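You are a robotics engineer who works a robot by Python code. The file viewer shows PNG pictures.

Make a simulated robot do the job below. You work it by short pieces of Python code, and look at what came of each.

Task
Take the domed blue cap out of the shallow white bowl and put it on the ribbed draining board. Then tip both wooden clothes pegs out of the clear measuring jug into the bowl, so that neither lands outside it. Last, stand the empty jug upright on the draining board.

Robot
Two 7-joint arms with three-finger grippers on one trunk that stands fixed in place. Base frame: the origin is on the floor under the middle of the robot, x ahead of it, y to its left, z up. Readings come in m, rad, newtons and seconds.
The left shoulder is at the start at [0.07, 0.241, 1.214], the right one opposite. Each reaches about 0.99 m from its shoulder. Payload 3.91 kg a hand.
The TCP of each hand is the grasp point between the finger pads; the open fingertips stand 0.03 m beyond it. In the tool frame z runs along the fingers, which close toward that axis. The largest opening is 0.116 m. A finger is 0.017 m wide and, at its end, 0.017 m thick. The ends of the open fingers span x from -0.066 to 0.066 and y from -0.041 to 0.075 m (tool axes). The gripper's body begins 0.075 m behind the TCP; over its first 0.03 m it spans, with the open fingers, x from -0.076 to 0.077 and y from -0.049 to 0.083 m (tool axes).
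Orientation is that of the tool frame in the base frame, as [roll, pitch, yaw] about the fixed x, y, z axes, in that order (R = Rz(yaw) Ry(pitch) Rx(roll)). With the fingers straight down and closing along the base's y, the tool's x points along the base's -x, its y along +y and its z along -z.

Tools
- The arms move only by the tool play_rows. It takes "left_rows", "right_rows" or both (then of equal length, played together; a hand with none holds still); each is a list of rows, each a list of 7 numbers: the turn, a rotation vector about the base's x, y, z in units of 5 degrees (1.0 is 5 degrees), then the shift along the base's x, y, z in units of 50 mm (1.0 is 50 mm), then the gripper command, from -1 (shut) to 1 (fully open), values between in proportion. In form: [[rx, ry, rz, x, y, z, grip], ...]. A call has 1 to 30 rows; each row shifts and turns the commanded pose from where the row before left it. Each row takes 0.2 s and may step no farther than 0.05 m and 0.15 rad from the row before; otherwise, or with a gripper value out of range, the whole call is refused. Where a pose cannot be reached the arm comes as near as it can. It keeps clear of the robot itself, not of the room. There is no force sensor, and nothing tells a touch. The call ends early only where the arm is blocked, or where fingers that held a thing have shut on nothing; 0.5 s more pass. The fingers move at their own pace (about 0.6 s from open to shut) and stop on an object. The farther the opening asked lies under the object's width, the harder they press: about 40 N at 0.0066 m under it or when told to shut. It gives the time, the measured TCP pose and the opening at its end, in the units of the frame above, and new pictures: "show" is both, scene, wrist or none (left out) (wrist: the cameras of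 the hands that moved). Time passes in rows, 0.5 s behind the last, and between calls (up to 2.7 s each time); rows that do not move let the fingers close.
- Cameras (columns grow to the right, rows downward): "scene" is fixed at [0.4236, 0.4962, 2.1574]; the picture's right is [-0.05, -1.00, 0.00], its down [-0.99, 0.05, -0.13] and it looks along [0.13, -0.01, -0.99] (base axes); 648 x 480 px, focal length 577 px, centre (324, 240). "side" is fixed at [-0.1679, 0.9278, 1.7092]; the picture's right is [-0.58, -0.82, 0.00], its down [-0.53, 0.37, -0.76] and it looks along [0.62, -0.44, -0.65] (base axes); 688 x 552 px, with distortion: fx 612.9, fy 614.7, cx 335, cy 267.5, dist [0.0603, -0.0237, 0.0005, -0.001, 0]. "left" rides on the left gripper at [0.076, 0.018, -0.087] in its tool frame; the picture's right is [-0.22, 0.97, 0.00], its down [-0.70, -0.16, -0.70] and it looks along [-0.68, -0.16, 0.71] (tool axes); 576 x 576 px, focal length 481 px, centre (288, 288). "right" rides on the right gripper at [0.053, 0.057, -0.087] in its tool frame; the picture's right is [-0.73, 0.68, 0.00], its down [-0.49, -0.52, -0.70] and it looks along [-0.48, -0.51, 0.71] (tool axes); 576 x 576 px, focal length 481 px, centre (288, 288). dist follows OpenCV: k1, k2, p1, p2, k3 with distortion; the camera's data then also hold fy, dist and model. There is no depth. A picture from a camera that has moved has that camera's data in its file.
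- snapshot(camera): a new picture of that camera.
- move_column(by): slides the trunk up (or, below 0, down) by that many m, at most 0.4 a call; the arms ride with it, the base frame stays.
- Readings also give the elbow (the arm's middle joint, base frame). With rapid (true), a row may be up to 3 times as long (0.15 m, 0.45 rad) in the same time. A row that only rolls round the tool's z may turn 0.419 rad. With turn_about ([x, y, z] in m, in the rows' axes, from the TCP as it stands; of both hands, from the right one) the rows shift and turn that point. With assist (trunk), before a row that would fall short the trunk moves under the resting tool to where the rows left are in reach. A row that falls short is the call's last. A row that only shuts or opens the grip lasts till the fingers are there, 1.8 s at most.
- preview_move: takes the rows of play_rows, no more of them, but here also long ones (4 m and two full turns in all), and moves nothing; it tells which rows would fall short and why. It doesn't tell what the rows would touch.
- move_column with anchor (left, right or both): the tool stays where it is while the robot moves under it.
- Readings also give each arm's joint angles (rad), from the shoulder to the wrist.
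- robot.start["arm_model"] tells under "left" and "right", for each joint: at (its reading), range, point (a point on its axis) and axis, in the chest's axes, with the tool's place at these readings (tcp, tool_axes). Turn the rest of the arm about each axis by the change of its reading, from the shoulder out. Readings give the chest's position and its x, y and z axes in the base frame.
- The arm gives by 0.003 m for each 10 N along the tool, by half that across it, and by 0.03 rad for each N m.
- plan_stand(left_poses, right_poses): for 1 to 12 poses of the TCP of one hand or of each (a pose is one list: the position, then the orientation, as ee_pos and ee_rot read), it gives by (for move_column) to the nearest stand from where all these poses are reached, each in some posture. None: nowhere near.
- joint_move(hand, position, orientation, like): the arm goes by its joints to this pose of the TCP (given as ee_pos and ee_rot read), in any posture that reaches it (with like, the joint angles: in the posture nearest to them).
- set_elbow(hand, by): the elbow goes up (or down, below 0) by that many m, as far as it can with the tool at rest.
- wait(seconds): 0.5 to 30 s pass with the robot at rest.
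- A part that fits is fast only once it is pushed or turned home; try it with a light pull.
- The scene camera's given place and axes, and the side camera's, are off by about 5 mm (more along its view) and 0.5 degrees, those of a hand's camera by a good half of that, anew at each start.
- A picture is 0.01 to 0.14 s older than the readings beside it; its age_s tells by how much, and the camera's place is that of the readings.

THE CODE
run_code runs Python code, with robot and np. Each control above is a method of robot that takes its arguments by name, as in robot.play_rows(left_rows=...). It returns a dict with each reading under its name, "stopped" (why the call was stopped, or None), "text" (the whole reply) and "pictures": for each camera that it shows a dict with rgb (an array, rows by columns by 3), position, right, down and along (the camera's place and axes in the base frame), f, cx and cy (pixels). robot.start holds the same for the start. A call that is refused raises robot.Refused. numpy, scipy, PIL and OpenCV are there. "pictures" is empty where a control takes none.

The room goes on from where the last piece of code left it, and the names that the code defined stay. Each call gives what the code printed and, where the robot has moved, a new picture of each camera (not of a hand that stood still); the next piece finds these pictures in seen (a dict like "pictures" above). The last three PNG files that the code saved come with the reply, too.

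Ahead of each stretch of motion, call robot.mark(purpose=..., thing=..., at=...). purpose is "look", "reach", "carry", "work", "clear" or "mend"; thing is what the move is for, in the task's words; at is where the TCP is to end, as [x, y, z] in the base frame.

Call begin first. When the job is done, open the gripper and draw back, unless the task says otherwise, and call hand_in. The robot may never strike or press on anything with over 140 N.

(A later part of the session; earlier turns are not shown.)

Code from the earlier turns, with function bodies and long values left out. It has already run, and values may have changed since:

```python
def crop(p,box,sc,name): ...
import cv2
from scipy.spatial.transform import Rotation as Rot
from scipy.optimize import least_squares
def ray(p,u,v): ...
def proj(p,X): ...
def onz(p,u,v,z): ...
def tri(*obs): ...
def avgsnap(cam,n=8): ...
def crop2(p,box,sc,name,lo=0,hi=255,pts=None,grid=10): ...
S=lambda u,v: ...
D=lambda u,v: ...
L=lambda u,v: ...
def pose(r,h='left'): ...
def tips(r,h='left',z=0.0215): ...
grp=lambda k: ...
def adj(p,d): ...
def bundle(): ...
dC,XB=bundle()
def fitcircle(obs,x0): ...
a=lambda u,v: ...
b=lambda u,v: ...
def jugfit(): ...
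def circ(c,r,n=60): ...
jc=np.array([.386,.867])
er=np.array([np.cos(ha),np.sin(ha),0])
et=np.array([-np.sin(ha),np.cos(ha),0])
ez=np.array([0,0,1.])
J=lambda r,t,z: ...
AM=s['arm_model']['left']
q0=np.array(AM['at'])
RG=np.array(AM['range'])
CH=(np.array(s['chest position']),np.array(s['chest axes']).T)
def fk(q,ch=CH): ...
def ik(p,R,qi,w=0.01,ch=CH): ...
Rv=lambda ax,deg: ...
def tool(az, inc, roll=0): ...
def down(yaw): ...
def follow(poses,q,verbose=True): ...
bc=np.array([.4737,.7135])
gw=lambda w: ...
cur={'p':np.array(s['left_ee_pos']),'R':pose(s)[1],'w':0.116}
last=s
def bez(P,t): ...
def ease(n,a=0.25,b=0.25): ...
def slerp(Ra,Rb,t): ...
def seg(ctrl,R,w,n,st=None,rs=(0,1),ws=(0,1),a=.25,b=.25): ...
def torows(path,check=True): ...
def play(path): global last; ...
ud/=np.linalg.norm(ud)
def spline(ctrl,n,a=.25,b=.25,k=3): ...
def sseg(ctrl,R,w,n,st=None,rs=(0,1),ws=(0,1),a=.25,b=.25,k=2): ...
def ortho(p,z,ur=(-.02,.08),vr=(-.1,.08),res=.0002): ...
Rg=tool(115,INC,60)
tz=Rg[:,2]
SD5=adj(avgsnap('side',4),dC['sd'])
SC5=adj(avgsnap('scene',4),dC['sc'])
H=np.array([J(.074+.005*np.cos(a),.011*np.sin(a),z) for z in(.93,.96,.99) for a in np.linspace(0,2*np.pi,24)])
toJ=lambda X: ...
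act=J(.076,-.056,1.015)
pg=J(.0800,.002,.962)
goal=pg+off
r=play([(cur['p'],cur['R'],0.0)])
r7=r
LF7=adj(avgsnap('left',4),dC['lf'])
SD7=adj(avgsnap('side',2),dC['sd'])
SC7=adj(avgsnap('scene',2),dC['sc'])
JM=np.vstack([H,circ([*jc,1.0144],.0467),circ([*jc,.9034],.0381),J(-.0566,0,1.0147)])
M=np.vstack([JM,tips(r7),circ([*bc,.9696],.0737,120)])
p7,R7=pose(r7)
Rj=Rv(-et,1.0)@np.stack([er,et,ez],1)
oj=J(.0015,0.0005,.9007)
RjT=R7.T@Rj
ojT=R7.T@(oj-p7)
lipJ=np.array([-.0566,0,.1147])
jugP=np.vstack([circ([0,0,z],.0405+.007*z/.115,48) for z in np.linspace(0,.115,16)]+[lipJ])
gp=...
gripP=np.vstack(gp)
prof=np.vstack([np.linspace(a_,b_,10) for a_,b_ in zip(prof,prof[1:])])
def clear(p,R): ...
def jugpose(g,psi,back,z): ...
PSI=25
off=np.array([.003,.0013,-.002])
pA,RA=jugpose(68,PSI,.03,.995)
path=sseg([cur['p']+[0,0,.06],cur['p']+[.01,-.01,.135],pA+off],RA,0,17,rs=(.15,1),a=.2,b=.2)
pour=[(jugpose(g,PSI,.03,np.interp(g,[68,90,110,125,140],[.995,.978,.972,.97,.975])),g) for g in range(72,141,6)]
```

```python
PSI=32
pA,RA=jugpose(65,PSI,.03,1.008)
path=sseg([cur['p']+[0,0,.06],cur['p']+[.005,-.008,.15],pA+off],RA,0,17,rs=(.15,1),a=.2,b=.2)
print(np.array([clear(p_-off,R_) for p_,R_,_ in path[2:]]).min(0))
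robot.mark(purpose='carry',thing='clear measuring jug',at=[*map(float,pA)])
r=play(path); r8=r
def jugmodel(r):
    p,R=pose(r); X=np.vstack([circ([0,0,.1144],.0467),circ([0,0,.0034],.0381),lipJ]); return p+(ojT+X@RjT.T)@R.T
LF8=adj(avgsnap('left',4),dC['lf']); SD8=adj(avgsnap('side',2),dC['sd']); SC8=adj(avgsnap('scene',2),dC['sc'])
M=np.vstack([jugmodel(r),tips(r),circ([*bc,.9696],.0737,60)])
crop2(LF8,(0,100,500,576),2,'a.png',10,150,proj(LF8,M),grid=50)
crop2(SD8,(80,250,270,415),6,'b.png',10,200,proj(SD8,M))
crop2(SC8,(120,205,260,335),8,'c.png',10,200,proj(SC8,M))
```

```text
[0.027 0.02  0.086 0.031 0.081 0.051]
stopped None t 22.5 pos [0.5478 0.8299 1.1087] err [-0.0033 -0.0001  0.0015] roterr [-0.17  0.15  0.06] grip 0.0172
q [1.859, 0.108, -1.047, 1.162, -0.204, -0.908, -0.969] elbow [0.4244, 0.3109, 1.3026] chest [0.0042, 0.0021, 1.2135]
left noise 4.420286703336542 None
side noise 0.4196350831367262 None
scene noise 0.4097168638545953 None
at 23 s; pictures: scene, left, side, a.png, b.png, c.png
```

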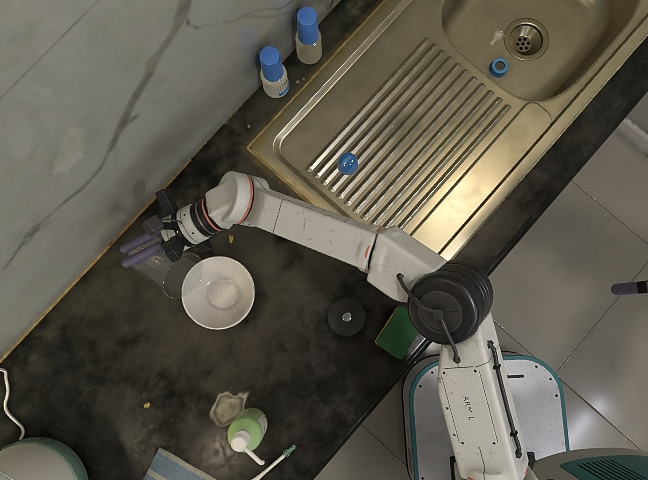

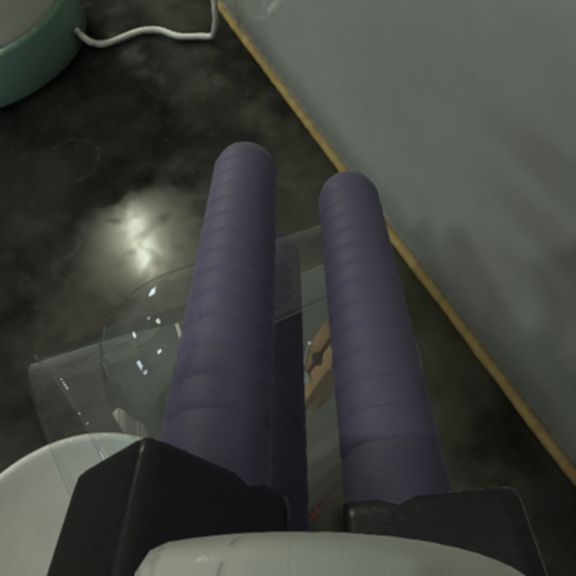

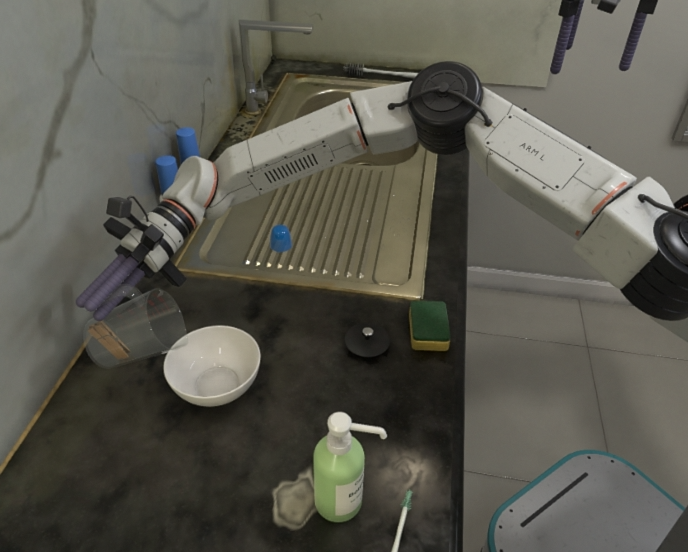

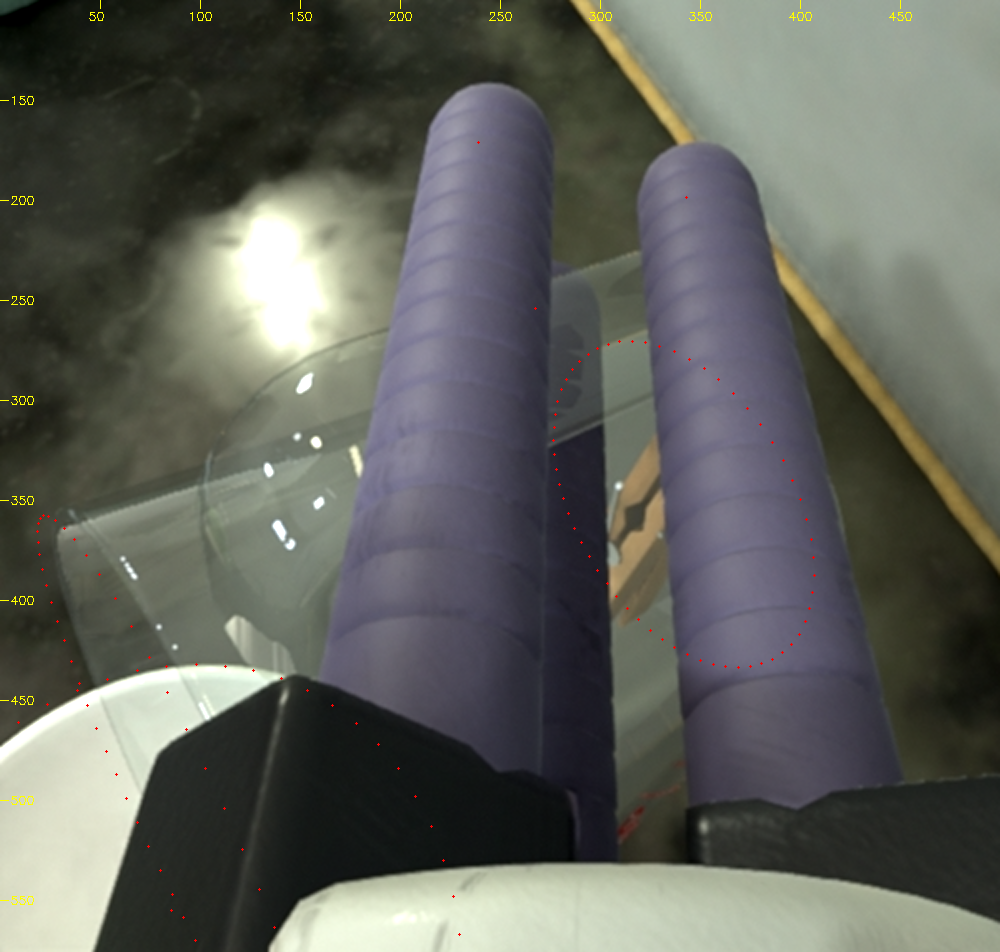

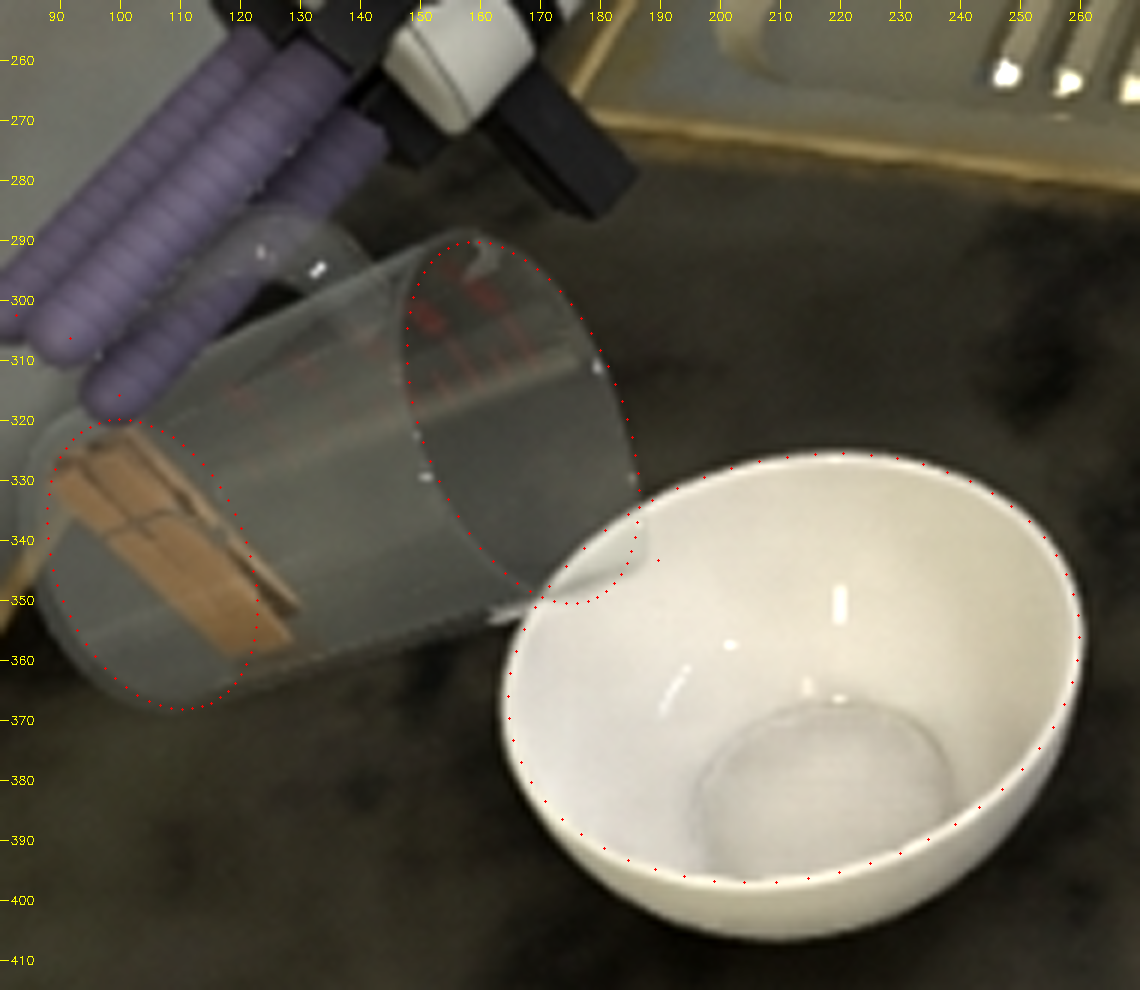

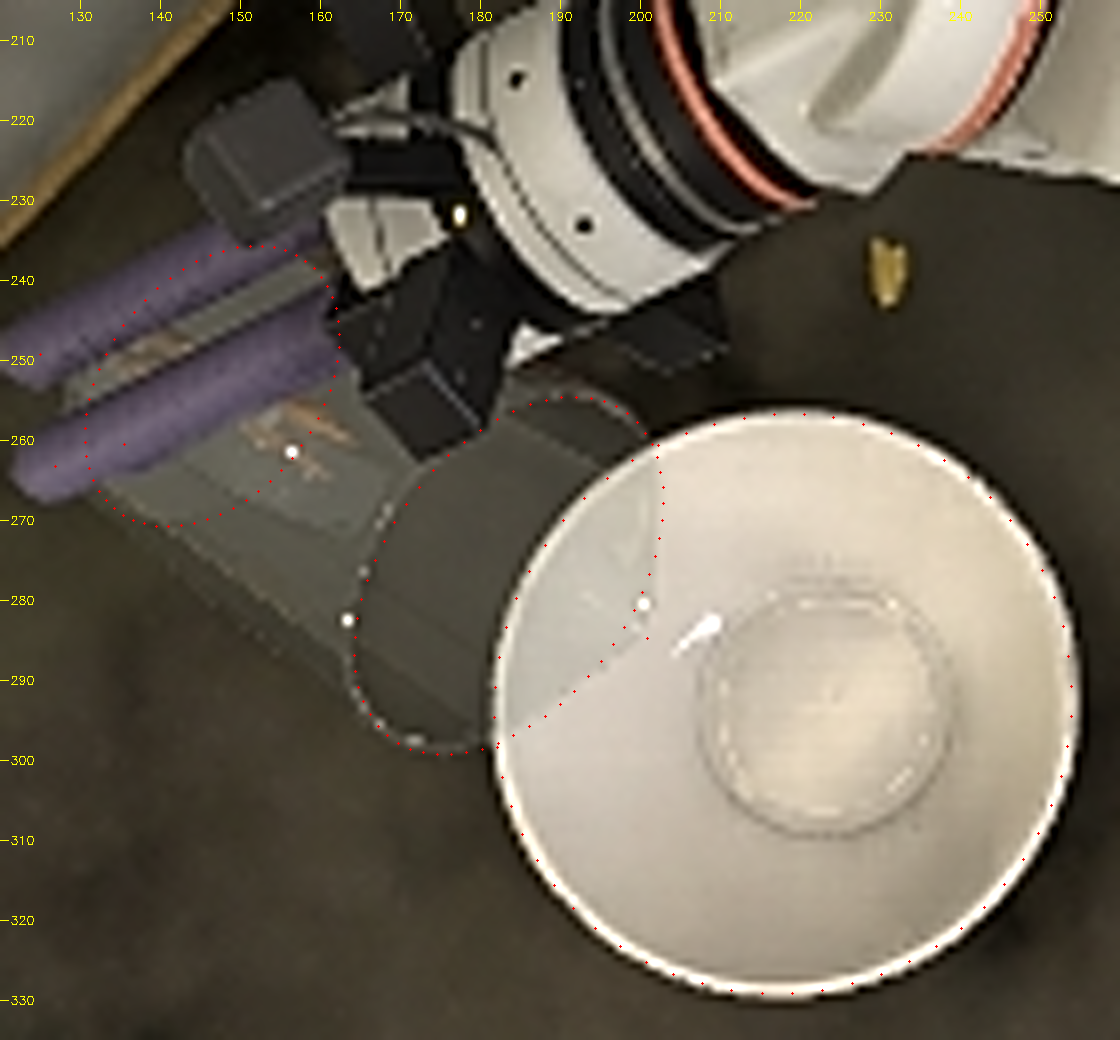

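```python
off=np.array([.003,.0005,-.0015])
zl=lambda g:np.interp(g,[65,76,88,105,120,140],[1.008,.986,.976,.969,.968,.974])
gs=65+55*ease(28,.1,.2)
path=[]
for g in gs:
    p_,R_=jugpose(g,PSI,np.interp(g,[65,80],[.03,.027]),zl(g)); path.append((p_+off,R_,0))
print(np.array([clear(p_-off,R_) for p_,R_,_ in path]).min(0))
pv=robot.preview_move(left_rows=torows(path))['text']; print(pv)
assert 'every row is in reach' in pv
robot.mark(purpose='work',thing='wooden clothes pegs',at=[*map(float,path[-1][0]-off)])
r=play(path); r9=r
SD9=adj(avgsnap('side',2),dC['sd']); SC9=adj(avgsnap('scene',2),dC['sc'])
crop2(SD9,(90,250,280,415),6,'b.png',10,220)
crop2(SC9,(130,215,270,345),8,'c.png',10,220)
```

```text
[0.015 0.068 0.086 0.031 0.086 0.084]
every row is in reach
stopped None t 28.5 pos [0.4778 0.7179 1.1132] err [-0.0016 -0.0009  0.0009] roterr [-0.16  0.12  0.17] grip 0.0172
q [1.258, -0.328, -1.548, 1.604, -0.065, -0.871, 0.096] elbow [0.4133, 0.1508, 1.1023] chest [0.0046, 0.0009, 1.2146]
side noise 0.4189364256825076 None
scene noise 0.4111871999314129 None
at 28 s; pictures: scene, left, side, b.png, c.png
```

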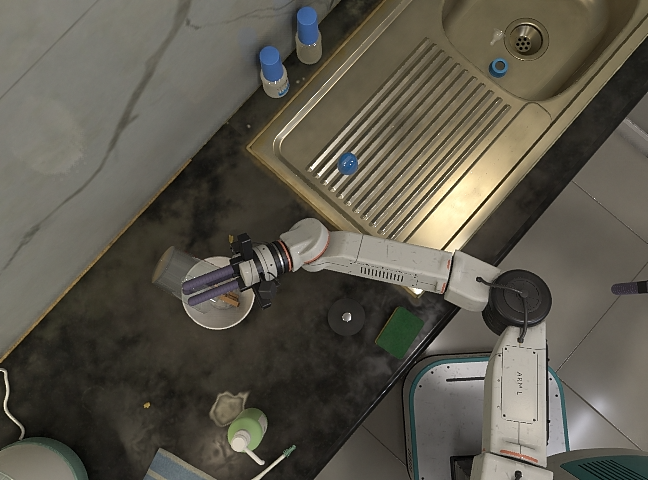

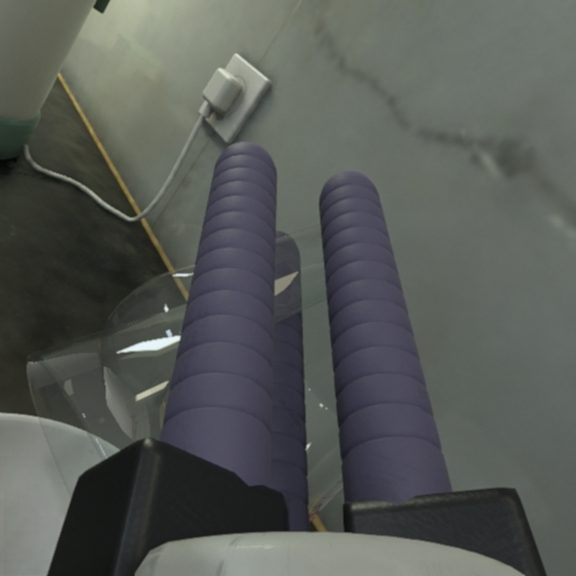

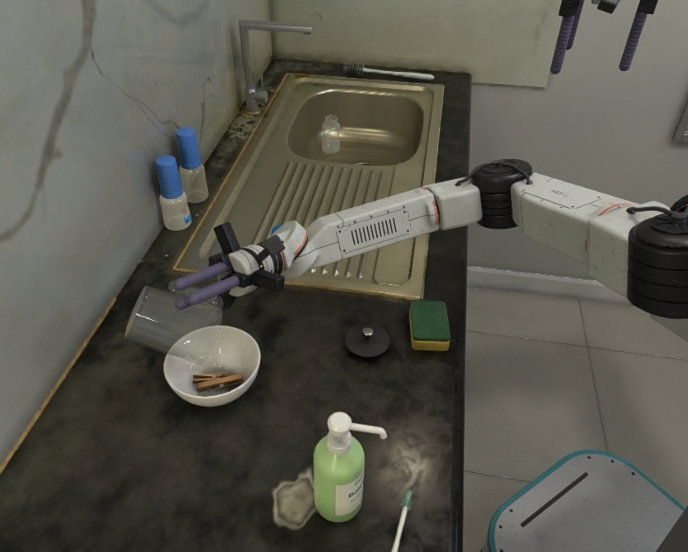

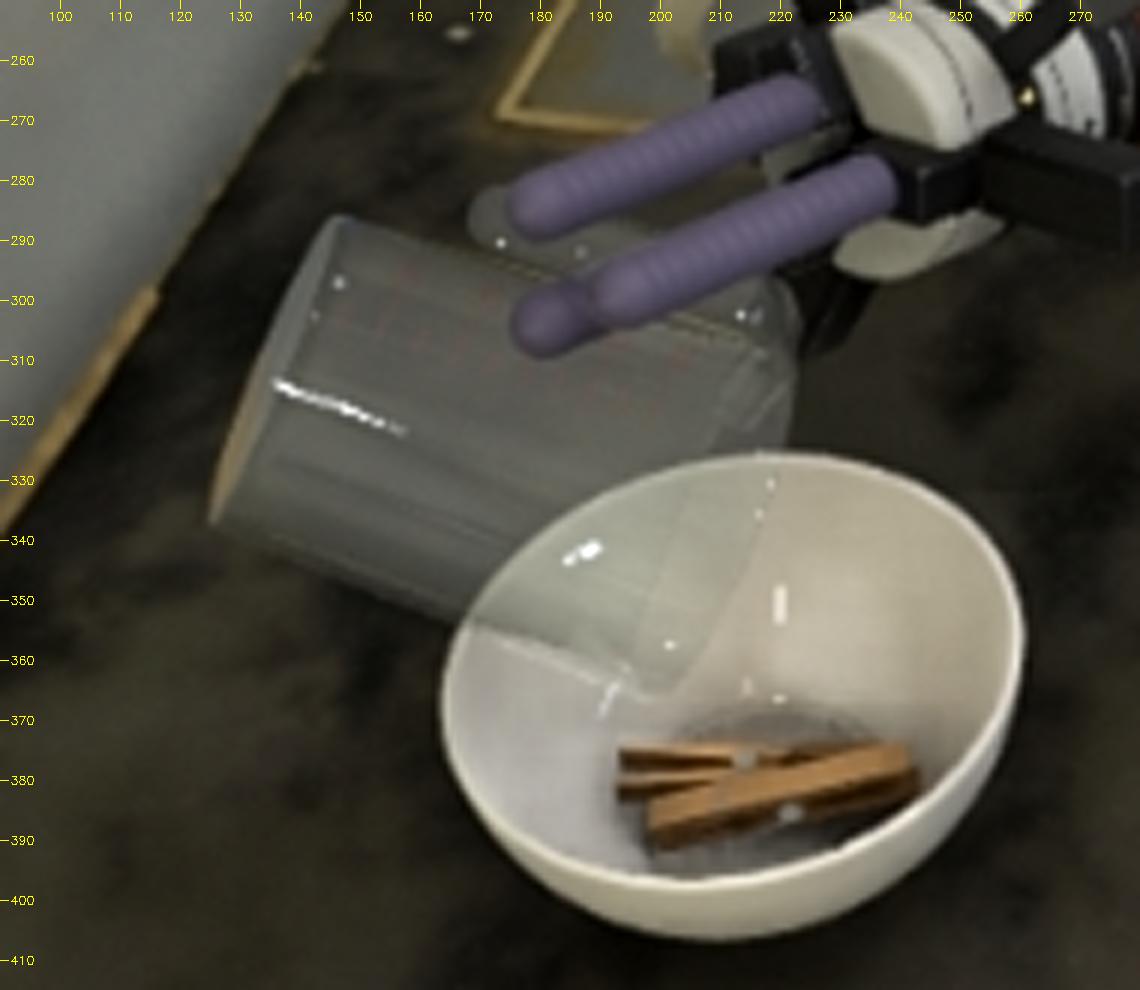

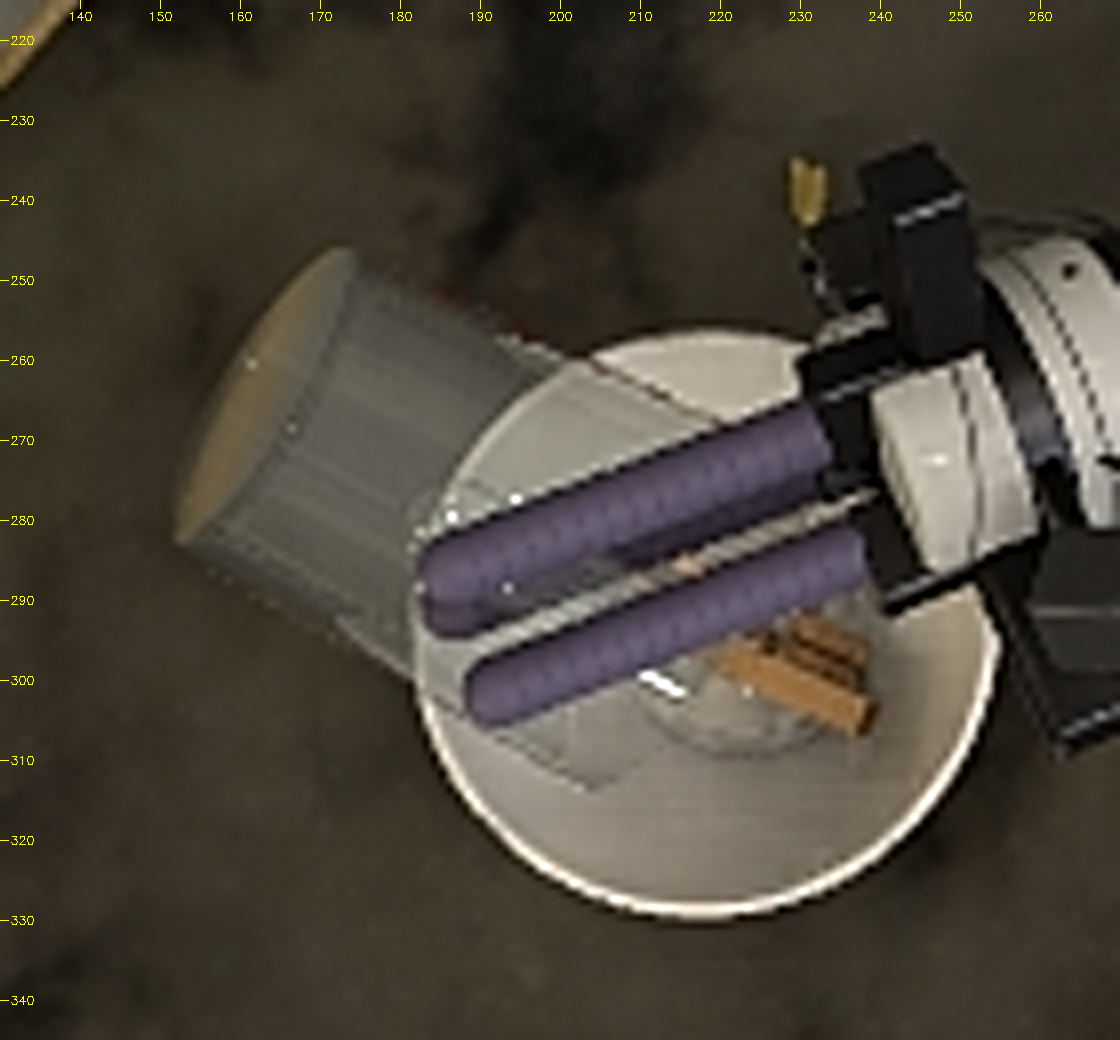

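```python
capN=onz(SC5,347,163,.92); print('cap',capN, tri((SC5,347.5,162),(SD5,280,230)))
RH=np.vstack([np.array(r9['right_ee_pos'])+gripP@down(0).T]+[tips(r9,'right',z) for z in(.03,0,-.03,-.06)])
def segd(X,a,b):
    t=np.clip((X-a)@(b-a)/((b-a)@(b-a)),0,1); return np.linalg.norm(X-a-t[:,None]*(b-a),axis=1).min()
def upright(xy,psi,z):
    R=Rv(ez,25+psi)@RjT.T; return np.r_[xy,z]-R@ojT,R
def mkpath(xy,psi,n=30,zend=.92):
    pE,RE=upright(xy,psi,zend); p0=cur['p']-off
    X,T_=spline([p0,p0+[.035,.02,.05],[.62,.66,1.18],[pE[0]-.02,pE[1]+.10,1.13],pE+[0,0,.07],pE],n,.15,.2,2)
    tt=(np.arange(n)+1)/n
    def prog(t0,t1):
        e=np.r_[0,ease(200,.15,.2)]; return np.interp(tt,np.linspace(t0,t1,201),e)
    g=120*(1-prog(0,.72)); ps=PSI+(psi-PSI)*prog(.12,.92)
    return [(x+off,Rv(ez,25+s_)@Rv([0,-1,0],g_)@RjT.T,0) for x,g_,s_ in zip(X,g,ps)]
def sim(path,verbose=False):
    q=np.array(last['left_joint angles']); out=[]
    for p_,R_,_ in path:
        q,e=ik(p_-off,R_,q); P=fk(q)[2]
        X=np.vstack([p_-off+(ojT+jugP@RjT.T)@R_.T,p_-off+gripP@R_.T])
        o=[min(segd(RH,P[1],P[3]),segd(RH,P[3],P[5]),segd(RH,P[4],P[5]))-.075,segd(X,np.r_[capN[:2],.9],np.r_[capN[:2],.925])-.024,abs(q[5]),q[1],-e,*clear(p_-off,R_)]
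        out.append(o)
        if verbose: print(p_.round(3),q.round(2),P[3].round(2),np.round(o[:2],3),o[5:])
    print('min [righthand,cap,q6,q2,err,...]',np.min(out,0).round(3),'end',q.round(2),P[3].round(2))
for (i,al) in[(7,.07),(6,.14),(3,.2)]:
    xy=((XB[i]+XB[i+1])/2+ud*al)[:2]
    for psi in(-55,-70,-85):
        print(i,al,xy,psi,end=' '); sim(mkpath(xy,psi))
```

```text
cap [0.7431 0.4314 0.92  ] (array([0.7404, 0.4318, 0.9402]), [0.0006, 0.0006])
7 0.07 [0.6663 0.3394] -55 min [righthand,cap,q6,q2,err,...] [-0.028  0.055  0.665 -0.371 -0.     0.033  0.02   0.137  0.034  0.075  0.184] end [ 2.2  -0.37 -0.16  1.51 -0.71 -0.76 -1.98] [0.37 0.11 1.39]
7 0.07 [0.6663 0.3394] -70 min [righthand,cap,q6,q2,err,...] [-0.026  0.055  0.515 -0.371 -0.     0.033  0.02   0.137  0.035  0.075  0.186] end [ 2.29 -0.37 -0.11  1.71 -1.17 -0.52 -1.83] [0.35 0.11 1.42]
7 0.07 [0.6663 0.3394] -85 min [righthand,cap,q6,q2,err,...] [-0.028  0.055  0.332 -0.371 -0.     0.033  0.02   0.137  0.035  0.075  0.187] end [ 2.37 -0.26 -0.03  1.88 -1.89 -0.48 -1.42] [0.34 0.15 1.45]
6 0.14 [0.733  0.3076] -55 min [righthand,cap,q6,q2,err,...] [-0.029  0.059  0.718 -0.371 -0.     0.034  0.02   0.135  0.035  0.075  0.183] end [ 2.03 -0.37 -0.21  1.17 -0.49 -0.92 -2.13] [0.4  0.11 1.34]
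6 0.14 [0.733  0.3076] -70 min [righthand,cap,q6,q2,err,...] [-0.029  0.059  0.619 -0.371 -0.     0.034  0.02   0.135  0.035  0.075  0.184] end [ 2.16 -0.37 -0.13  1.42 -0.86 -0.62 -2.11] [0.38 0.11 1.38]
6 0.14 [0.733  0.3076] -85 min [righthand,cap,q6,q2,err,...] [-0.024  0.059  0.349 -0.371 -0.     0.034  0.02   0.135  0.035  0.075  0.185] end [ 2.25 -0.37 -0.11  1.62 -1.44 -0.36 -1.84] [0.36 0.11 1.41]
3 0.2 [0.8259 0.316 ] -55 min [righthand,cap,q6,q2,err,...] [-0.004  0.077  0.749 -0.371 -0.017  0.034  0.02   0.133  0.035  0.075  0.167] end [ 1.48 -0.17 -0.36  0.06 -0.11 -1.44 -2.37] [0.43 0.19 1.15]
3 0.2 [0.8259 0.316 ] -70 min [righthand,cap,q6,q2,err,...] [-0.006  0.077  0.683 -0.371 -0.     0.034  0.02   0.133  0.035  0.075  0.183] end [ 1.92 -0.26 -0.18  0.93 -0.61 -0.8  -2.39] [0.42 0.15 1.31]
3 0.2 [0.8259 0.316 ] -85 min [righthand,cap,q6,q2,err,...] [-0.009  0.077  0.465 -0.371 -0.     0.034  0.02   0.133  0.035  0.075  0.184] end [ 2.06 -0.24 -0.11  1.21 -1.02 -0.47 -2.36] [0.4  0.16 1.36]
at 28 s; pictures: none, as the robot has not moved
```

```python
def ikf(p,R,q):
    q=q.copy()
    for it in range(12):
        Rr=np.eye(3);t=np.zeros(3);P=[];A=[]
        for i in range(7):
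            pt=np.array(AM['point'][i]);ax=np.array(AM['axis'][i]);ax/=np.linalg.norm(ax)
            P.append(CH[0]+CH[1]@(Rr@pt+t));A.append(CH[1]@Rr@ax)
            Ri=cv2.Rodrigues(ax*(q[i]-q0[i]))[0]; t=t+Rr@(pt-Ri@pt);Rr=Rr@Ri
        pp=CH[0]+CH[1]@(Rr@np.array(AM['tcp'])+t); RR=CH[1]@Rr@np.array(AM['tool_axes']).T
        P=np.array(P);A=np.array(A)
        e=np.r_[p-pp,Rot.from_matrix(R@RR.T).as_rotvec()]
        if np.linalg.norm(e)<2e-4: break
        Jm=np.vstack([np.cross(A,pp-P).T,A.T])
        for k in range(2):
            dq=Jm.T@np.linalg.solve(Jm@Jm.T+1e-5*np.eye(6),e*(.5 if it==0 else 1))
            bad=((q+dq<RG[:,0]+.03)&(q<=RG[:,0]+.031))|((q+dq>RG[:,1]-.03)&(q>=RG[:,1]-.031))
            if not bad.any(): break
            Jm[:,bad]=0
        q=np.clip(q+dq,RG[:,0]+.03,RG[:,1]-.03)
    return q,np.linalg.norm(e),P
def mk2(xy,psi,tg,ty,tp,zv,n=36,zend=.92):
    pE,RE=upright(xy,psi,zend); p0=cur['p']-off
    X,T_=spline([p0,p0+[.04,.02,.05],[.63,.67,zv],[pE[0]-.02,pE[1]+.12,zv-.05],pE+[0,0,.07],pE],400,1e-6,1e-6,2)
    X=np.vstack([p0,X]); tt=(np.arange(n)+1)/n
    def prog(t0,t1,a=.15,b=.2):
        e=np.r_[0,ease(200,a,b)]; return np.interp(tt,np.linspace(t0,t1,201),e)
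    v=np.interp(tt-.5/n,[0,.06,tp,tp+.15,.8,1],[0,.4,.4,1,1,0]); u=np.cumsum(v)/v.sum()
    X=np.stack([np.interp(u,np.linspace(0,1,401),X[:,i]) for i in range(3)],1)
    g=120*(1-prog(0,tg)); ps=PSI+(psi-PSI)*prog(*ty)
    return [(x+off,Rv(ez,25+s_)@Rv([0,-1,0],g_)@RjT.T,0) for x,g_,s_ in zip(X,g,ps)]
def sim2(path):
    q=np.array(last['left_joint angles']); out=[]
    for p_,R_,_ in path:
        qn,e,P=ikf(p_-off,R_,q)
        out.append([min(segd(RH,P[1],P[3]),segd(RH,P[3],P[5]),segd(RH,P[4],P[5]))-.075,abs(qn[5]),qn[1],-e,-np.abs(qn-q).max()]); q=qn
    return np.min(out,0).round(3),q.round(2),P[3].round(2)
res=[]
for (i,al) in[(7,.06),(2,.17)]:
    xy=((XB[i]+XB[i+1])/2+ud*al)[:2]
    for psi in(-20,-45,-70,-95,-120,-145):
        for tg,ty,tp in[(.55,(.0,.7),.35),(.55,(.3,.92),.35),(.55,(.1,.92),.35),(.8,(0,.6),.3)]:
            res.append((sim2(mk2(xy,psi,tg,ty,tp,1.16)),i,al,psi,tg,ty,tp))
res.sort(key=lambda x:-x[0][0][0])
for x in res[:32]: print(*x[0],*x[1:])
```

```text
[ 0.134  0.133 -0.371 -0.521 -0.802] [ 0.47 -0.37 -2.54  2.12 -0.69  2.37 -2.97] [0.25 0.12 0.91] 7 0.06 -145 0.8 (0, 0.6) 0.3
[ 0.133  0.133 -0.371 -0.    -1.303] [ 0.79 -0.33 -2.46  1.59 -0.6   1.95 -2.75] [0.34 0.14 0.98] 2 0.17 -145 0.8 (0, 0.6) 0.3
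[ 0.132  0.221 -0.371 -1.208 -4.417] [-1.03  2.11 -2.44  2.14  0.32  0.93  0.23] [0.26 0.55 1.3 ] 7 0.06 -120 0.8 (0, 0.6) 0.3
[ 0.132  0.222 -0.371 -1.736 -5.408] [-1.12  2.54  2.54  0.06 -2.77  1.45 -1.92] [0.35 0.47 1.32] 2 0.17 -120 0.8 (0, 0.6) 0.3
[ 0.13   0.162 -0.371 -0.149 -2.148] [ 0.65 -0.37 -2.54  1.79 -0.85  1.51 -1.88] [0.3  0.12 0.95] 7 0.06 -95 0.8 (0, 0.6) 0.3
[ 0.13   0.159 -0.371 -0.053 -2.07 ] [ 0.93 -0.37 -2.54  1.2  -1.04  1.19 -1.44] [0.37 0.12 1.03] 2 0.17 -95 0.8 (0, 0.6) 0.3
[ 0.098  0.197 -0.371 -0.429 -1.015] [ 1.42 -0.12 -2.54  0.06  2.06 -1.19 -2.73] [0.44 0.21 1.18] 2 0.17 -70 0.8 (0, 0.6) 0.3
[ 0.096  0.282 -0.371 -0.616 -0.631] [ 1.26 -0.28 -2.4   0.5   1.99 -1.58 -2.49] [0.39 0.13 1.06] 2 0.17 -45 0.8 (0, 0.6) 0.3
[ 0.026  0.018 -0.371 -0.183 -1.634] [ 2.46  1.07  0.27  2.14 -2.43 -0.29 -2.96] [0.21 0.56 1.34] 7 0.06 -145 0.55 (0.3, 0.92) 0.35
[ 0.026  0.739 -0.371 -2.469 -4.107] [ 2.94  2.54  0.44  2.48 -2.6  -2.83 -2.29] [0.03 0.44 0.9 ] 2 0.17 -20 0.55 (0.3, 0.92) 0.35
[ 0.023  0.288 -0.371 -2.651 -5.071] [ 2.94 -0.37  2.54  0.06 -2.83 -2.83  2.97] [0.11 0.09 1.55] 2 0.17 -20 0.55 (0.1, 0.92) 0.35
[ 0.018  0.594 -0.33  -0.    -0.154] [ 1.95 -0.22 -0.18  0.99 -0.68 -0.73 -2.4 ] [0.42 0.17 1.32] 2 0.17 -70 0.55 (0.1, 0.92) 0.35
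[ 0.012  0.696 -0.334 -0.    -0.149] [ 1.93 -0.27 -0.31  1.   -0.08 -1.43 -1.8 ] [0.42 0.15 1.31] 7 0.06 -20 0.55 (0.1, 0.92) 0.35
[ 0.009  0.025 -0.332 -0.    -0.421] [ 2.18  0.67  0.38  1.59 -2.65  0.08 -2.65] [0.33 0.46 1.36] 2 0.17 -145 0.55 (0.1, 0.92) 0.35
[ 0.008  0.142 -0.333 -0.003 -0.434] [ 2.51  0.95  0.17  2.14 -2.83 -0.23 -2.51] [0.22 0.54 1.37] 7 0.06 -145 0.55 (0.1, 0.92) 0.35
[ 0.005  0.147 -0.371 -0.    -0.427] [ 2.41 -0.04  0.06  2.   -2.24 -0.61 -1.32] [0.34 0.22 1.47] 7 0.06 -95 0.55 (0.1, 0.92) 0.35
[ 0.004  0.406 -0.369 -0.    -0.151] [ 1.95 -0.2  -0.19  1.   -0.2  -1.47 -1.73] [0.42 0.17 1.32] 7 0.06 -20 0.55 (0.0, 0.7) 0.35
[ 0.004  0.725 -0.334 -0.    -0.149] [ 1.92 -0.29 -0.36  1.   -0.03 -1.42 -1.84] [0.42 0.15 1.31] 7 0.06 -20 0.55 (0.3, 0.92) 0.35
[ 0.003  0.263 -0.371 -3.002 -5.944] [ 2.94 -0.37  2.54  0.06  2.83 -2.83  2.97] [0.11 0.09 1.55] 2 0.17 -20 0.55 (0.0, 0.7) 0.35
[ 0.003  0.666 -0.33  -0.    -0.152] [ 1.93 -0.29 -0.33  0.99 -0.47 -0.67 -2.51] [0.42 0.14 1.31] 2 0.17 -70 0.55 (0.3, 0.92) 0.35
[ 0.001  0.036 -0.371 -0.646 -2.065] [ 2.48 -0.37 -0.35  1.88 -1.27  0.54 -2.97] [0.31 0.12 1.47] 7 0.06 -120 0.55 (0.3, 0.92) 0.35
[ 0.001  0.09  -0.371 -0.139 -0.603] [ 2.48 -0.37 -0.35  1.88 -1.27  0.54 -2.97] [0.31 0.12 1.47] 7 0.06 -120 0.55 (0.1, 0.92) 0.35
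[-0.     0.046 -0.37  -0.011 -0.61 ] [ 2.44  0.53  0.18  2.14 -2.69 -0.66 -1.73] [0.3  0.42 1.44] 7 0.06 -120 0.55 (0.0, 0.7) 0.35
[-0.     0.011 -0.371 -0.039 -0.735] [ 2.47  1.06  0.26  2.14 -2.46 -0.28 -2.92] [0.21 0.56 1.34] 7 0.06 -145 0.55 (0.0, 0.7) 0.35
[-0.     0.005 -0.368 -0.    -0.534] [ 2.21  0.31  0.2   1.58 -2.68 -0.27 -1.8 ] [0.37 0.35 1.4 ] 2 0.17 -120 0.55 (0.0, 0.7) 0.35
[-0.     0.027 -0.371 -0.028 -0.713] [ 2.18  0.67  0.38  1.59 -2.65  0.08 -2.65] [0.33 0.46 1.36] 2 0.17 -145 0.55 (0.0, 0.7) 0.35
[-0.001  0.223 -0.369 -0.    -0.399] [ 2.15 -0.21 -0.03  1.4  -0.73 -1.05 -1.81] [0.39 0.17 1.39] 7 0.06 -45 0.55 (0.0, 0.7) 0.35
[-0.001  0.251 -0.37  -2.14  -0.481] [ 1.69 -0.2  -0.42  0.48 -0.09 -1.33 -2.23] [0.42 0.15 1.32] 2 0.17 -45 0.55 (0.0, 0.7) 0.35
[-0.004  0.198 -0.371 -0.855 -1.01 ] [ 1.28 -0.37 -2.54  0.64  2.08 -1.31 -2.97] [0.25 0.12 0.91] 7 0.06 -70 0.8 (0, 0.6) 0.3
[-0.005  0.11  -0.371 -0.    -0.518] [ 1.96 -0.12 -0.05  1.   -0.34 -1.54 -1.65] [0.42 0.2  1.32] 7 0.06 -20 0.8 (0, 0.6) 0.3
[-0.005  0.011 -0.371 -0.    -0.517] [ 2.41 -0.28 -0.08  2.   -2.49 -0.45 -0.96] [0.33 0.14 1.46] 7 0.06 -95 0.55 (0.0, 0.7) 0.35
[-0.006  0.196 -0.371 -3.27  -5.944] [ 2.94  0.29 -2.54  0.06  2.83  2.83 -2.08] [0.12 0.36 1.56] 2 0.17 -20 0.8 (0, 0.6) 0.3
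at 28 s; pictures: none, as the robot has not moved
```

```python
xyT=((XB[7]+XB[8])/2+ud*.10)[:2]; print(xyT)
Rm=Rv(ez,25+22)@Rv([0,-1,0],45)@RjT.T; pm=np.array([.595,.715,1.17])
path1=sseg([cur['p']+[.035,.02,.055],pm+off],Rm,0,12,a=.2,b=.15)
q=np.array(last['left_joint angles'])
for p_,R_,_ in path1:
    q,e,P=ikf(p_-off,R_,q); print(p_.round(3),q.round(2),P[3].round(2),round(min(segd(RH,P[1],P[3]),segd(RH,P[3],P[5]))-.075,3),clear(p_-off,R_))
qm=q.copy(); torows(path1)
def ik_el(p,R,qi,ey):
    def res(q):
        pp,RR,P=fk(q); return np.r_[(pp-p)*3,Rot.from_matrix(RR@R.T).as_rotvec(),.3*(P[3,1]-ey),.001*(q-qi)]
    o=least_squares(res,qi,bounds=(RG[:,0]+.03,RG[:,1]-.03)); return o.x,np.linalg.norm(o.fun[:6])
for psi in(-55,-70):
    pE,RE=upright(xyT,psi,.99); qe,e=ik_el(pE,RE,np.array([2.2,0,0.2,1.4,-.9,-.9,-2.]),.28); print('psi',psi,qe.round(2),e)
    for t in np.linspace(0,1,9):
        p_,R_,P=fk(qm+(qe-qm)*t); X=np.vstack([p_+(ojT+jugP@RjT.T)@R_.T,p_+gripP@R_.T])
        print(p_.round(3),P[3].round(2),round(min(segd(RH,P[1],P[3]),segd(RH,P[3],P[5]),segd(RH,P[4],P[5]))-.075,3),round(segd(X,np.r_[capN[:2],.9],np.r_[capN[:2],.925])-.024,3),clear(p_,R_))
    pD,RD=upright(xyT,psi,.894)
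    q=qe
    for p_ in [pE+(pD-pE)*t for t in(.25,.5,.75,1)]+[pD-RD[:,2]*d for d in(.04,.08,.12)]:
        q,e,P=ikf(p_,RD,q); print('  ',p_.round(3),q.round(2),P[3].round(2),round(min(segd(RH,P[1],P[3]),segd(RH,P[3],P[5]),segd(RH,P[4],P[5]))-.075,3))
```

```text
[0.6876 0.3182]
[0.481 0.72  1.115] [ 1.27 -0.33 -1.54  1.6  -0.08 -0.86  0.07] [0.42 0.15 1.11] 0.129 [0.034 0.07  0.142 0.035 0.091 0.235]
[0.486 0.722 1.121] [ 1.32 -0.34 -1.52  1.62 -0.12 -0.79 -0.02] [0.42 0.15 1.12] 0.113 [0.039 0.076 0.143 0.045 0.109 0.231]
[0.495 0.725 1.132] [ 1.41 -0.35 -1.47  1.64 -0.17 -0.71 -0.18] [0.42 0.15 1.15] 0.083 [0.046 0.087 0.146 0.062 0.131 0.22 ]
[0.505 0.727 1.141] [ 1.52 -0.35 -1.41  1.65 -0.22 -0.66 -0.33] [0.43 0.15 1.19] 0.053 [0.053 0.099 0.15  0.079 0.148 0.21 ]
[0.517 0.728 1.149] [ 1.63 -0.33 -1.34  1.64 -0.26 -0.63 -0.49] [0.43 0.15 1.23] 0.029 [0.057 0.112 0.153 0.096 0.165 0.199]
[0.529 0.728 1.155] [ 1.75 -0.31 -1.26  1.62 -0.28 -0.64 -0.64] [0.43 0.16 1.27] 0.018 [0.06  0.127 0.154 0.113 0.178 0.188]
[0.542 0.727 1.16 ] [ 1.86 -0.27 -1.18  1.58 -0.29 -0.68 -0.8 ] [0.42 0.17 1.31] 0.029 [0.061 0.13  0.154 0.129 0.192 0.178]
[0.556 0.725 1.164] [ 1.96 -0.22 -1.09  1.52 -0.29 -0.74 -0.94] [0.42 0.19 1.34] 0.047 [0.061 0.131 0.153 0.145 0.205 0.169]
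[0.569 0.723 1.166] [ 2.04 -0.16 -1.    1.46 -0.27 -0.83 -1.08] [0.41 0.21 1.37] 0.056 [0.063 0.133 0.154 0.162 0.219 0.157]
[0.583 0.719 1.168] [ 2.1  -0.1  -0.92  1.37 -0.24 -0.94 -1.21] [0.4  0.23 1.39] 0.075 [0.067 0.136 0.155 0.179 0.232 0.145]
[0.594 0.717 1.168] [ 2.13 -0.04 -0.86  1.29 -0.2  -1.04 -1.31] [0.4  0.25 1.39] 0.094 [0.071 0.14  0.157 0.193 0.244 0.136]
[0.598 0.715 1.168] [ 2.14 -0.02 -0.84  1.26 -0.19 -1.08 -1.34] [0.39 0.26 1.4 ] 0.101 [0.073 0.142 0.157 0.198 0.247 0.133]
psi -55 [ 2.2   0.14  0.46  1.43 -1.12 -1.43 -1.71] 1.8089850369030967e-06
[0.595 0.715 1.17 ] [0.39 0.26 1.4 ] 0.101 0.283 [0.073 0.142 0.157 0.198 0.247 0.133]
[0.612 0.678 1.121] [0.39 0.26 1.4 ] 0.105 0.232 [0.041 0.103 0.184 0.184 0.212 0.134]
[0.63  0.635 1.081] [0.39 0.27 1.39] 0.108 0.172 [0.039 0.075 0.211 0.19  0.178 0.143]
[0.651 0.585 1.05 ] [0.39 0.27 1.4 ] 0.111 0.109 [0.072 0.057 0.238 0.21  0.144 0.163]
[0.673 0.531 1.028] [0.39 0.27 1.4 ] 0.113 0.072 [0.116 0.047 0.262 0.241 0.12  0.191]
[0.695 0.473 1.016] [0.39 0.27 1.4 ] 0.115 0.069 [0.164 0.045 0.285 0.281 0.108 0.225]
[0.718 0.41  1.016] [0.39 0.28 1.4 ] 0.114 0.046 [0.217 0.052 0.303 0.327 0.109 0.265]
[0.739 0.345 1.027] [0.39 0.28 1.4 ] 0.105 0.049 [0.274 0.066 0.32  0.378 0.121 0.313]
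[0.757 0.278 1.05 ] [0.39 0.28 1.41] 0.09 0.084 [0.334 0.09  0.339 0.433 0.145 0.367]
   [0.757 0.278 1.026] [ 2.16  0.13  0.45  1.42 -1.15 -1.41 -1.69] [0.39 0.28 1.4 ] 0.091
   [0.757 0.278 1.002] [ 2.12  0.12  0.43  1.41 -1.17 -1.39 -1.66] [0.4  0.27 1.38] 0.091
   [0.757 0.278 0.978] [ 2.08  0.11  0.42  1.4  -1.2  -1.36 -1.64] [0.41 0.27 1.37] 0.092
   [0.757 0.278 0.954] [ 2.04  0.1   0.41  1.38 -1.22 -1.35 -1.62] [0.41 0.27 1.35] 0.093
   [0.743 0.251 0.98 ] [ 2.1   0.07  0.44  1.44 -1.16 -1.39 -1.59] [0.4  0.25 1.38] 0.071
   [0.729 0.224 1.006] [ 2.16  0.04  0.47  1.48 -1.09 -1.44 -1.57] [0.39 0.24 1.4 ] 0.048
   [0.714 0.197 1.032] [ 2.22  0.01  0.5   1.52 -1.02 -1.49 -1.55] [0.38 0.23 1.41] 0.026
psi -70 [ 2.32  0.14  0.38  1.64 -1.33 -1.15 -1.81] 1.3549932296556063e-06
[0.595 0.715 1.17 ] [0.39 0.26 1.4 ] 0.101 0.283 [0.073 0.142 0.157 0.198 0.247 0.133]
[0.606 0.684 1.126] [0.39 0.26 1.4 ] 0.105 0.24 [0.041 0.107 0.183 0.181 0.215 0.135]
[0.622 0.645 1.088] [0.39 0.27 1.4 ] 0.108 0.182 [0.03  0.081 0.209 0.181 0.184 0.145]
[0.641 0.599 1.057] [0.39 0.27 1.41] 0.111 0.122 [0.053 0.064 0.233 0.197 0.151 0.165]
[0.663 0.545 1.035] [0.38 0.27 1.42] 0.115 0.083 [0.094 0.054 0.256 0.222 0.127 0.196]
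[0.687 0.483 1.022] [0.38 0.27 1.42] 0.117 0.085 [0.143 0.051 0.277 0.259 0.114 0.234]
[0.709 0.415 1.019] [0.37 0.28 1.43] 0.112 0.052 [0.2   0.055 0.294 0.305 0.114 0.283]
[0.73  0.341 1.028] [0.37 0.28 1.44] 0.1 0.046 [0.264 0.068 0.313 0.359 0.124 0.344]
[0.745 0.262 1.05 ] [0.36 0.28 1.44] 0.077 0.084 [0.334 0.09  0.339 0.42  0.145 0.403]
   [0.745 0.262 1.026] [ 2.28  0.12  0.37  1.63 -1.36 -1.14 -1.77] [0.37 0.28 1.43] 0.077
   [0.745 0.262 1.002] [ 2.24  0.11  0.36  1.62 -1.4  -1.12 -1.73] [0.38 0.27 1.42] 0.078
   [0.745 0.262 0.978] [ 2.19  0.1   0.35  1.61 -1.43 -1.11 -1.69] [0.39 0.27 1.4 ] 0.079
   [0.745 0.262 0.954] [ 2.15  0.08  0.34  1.59 -1.46 -1.09 -1.65] [0.4  0.26 1.39] 0.08
   [0.724 0.239 0.98 ] [ 2.22  0.06  0.36  1.67 -1.41 -1.13 -1.63] [0.38 0.25 1.41] 0.057
   [0.703 0.217 1.006] [ 2.3   0.04  0.4   1.74 -1.34 -1.17 -1.61] [0.37 0.24 1.44] 0.032
   [0.682 0.195 1.032] [ 2.37  0.02  0.44  1.8  -1.27 -1.21 -1.6 ] [0.35 0.23 1.46] 0.006
at 28 s; pictures: none, as the robot has not moved
```

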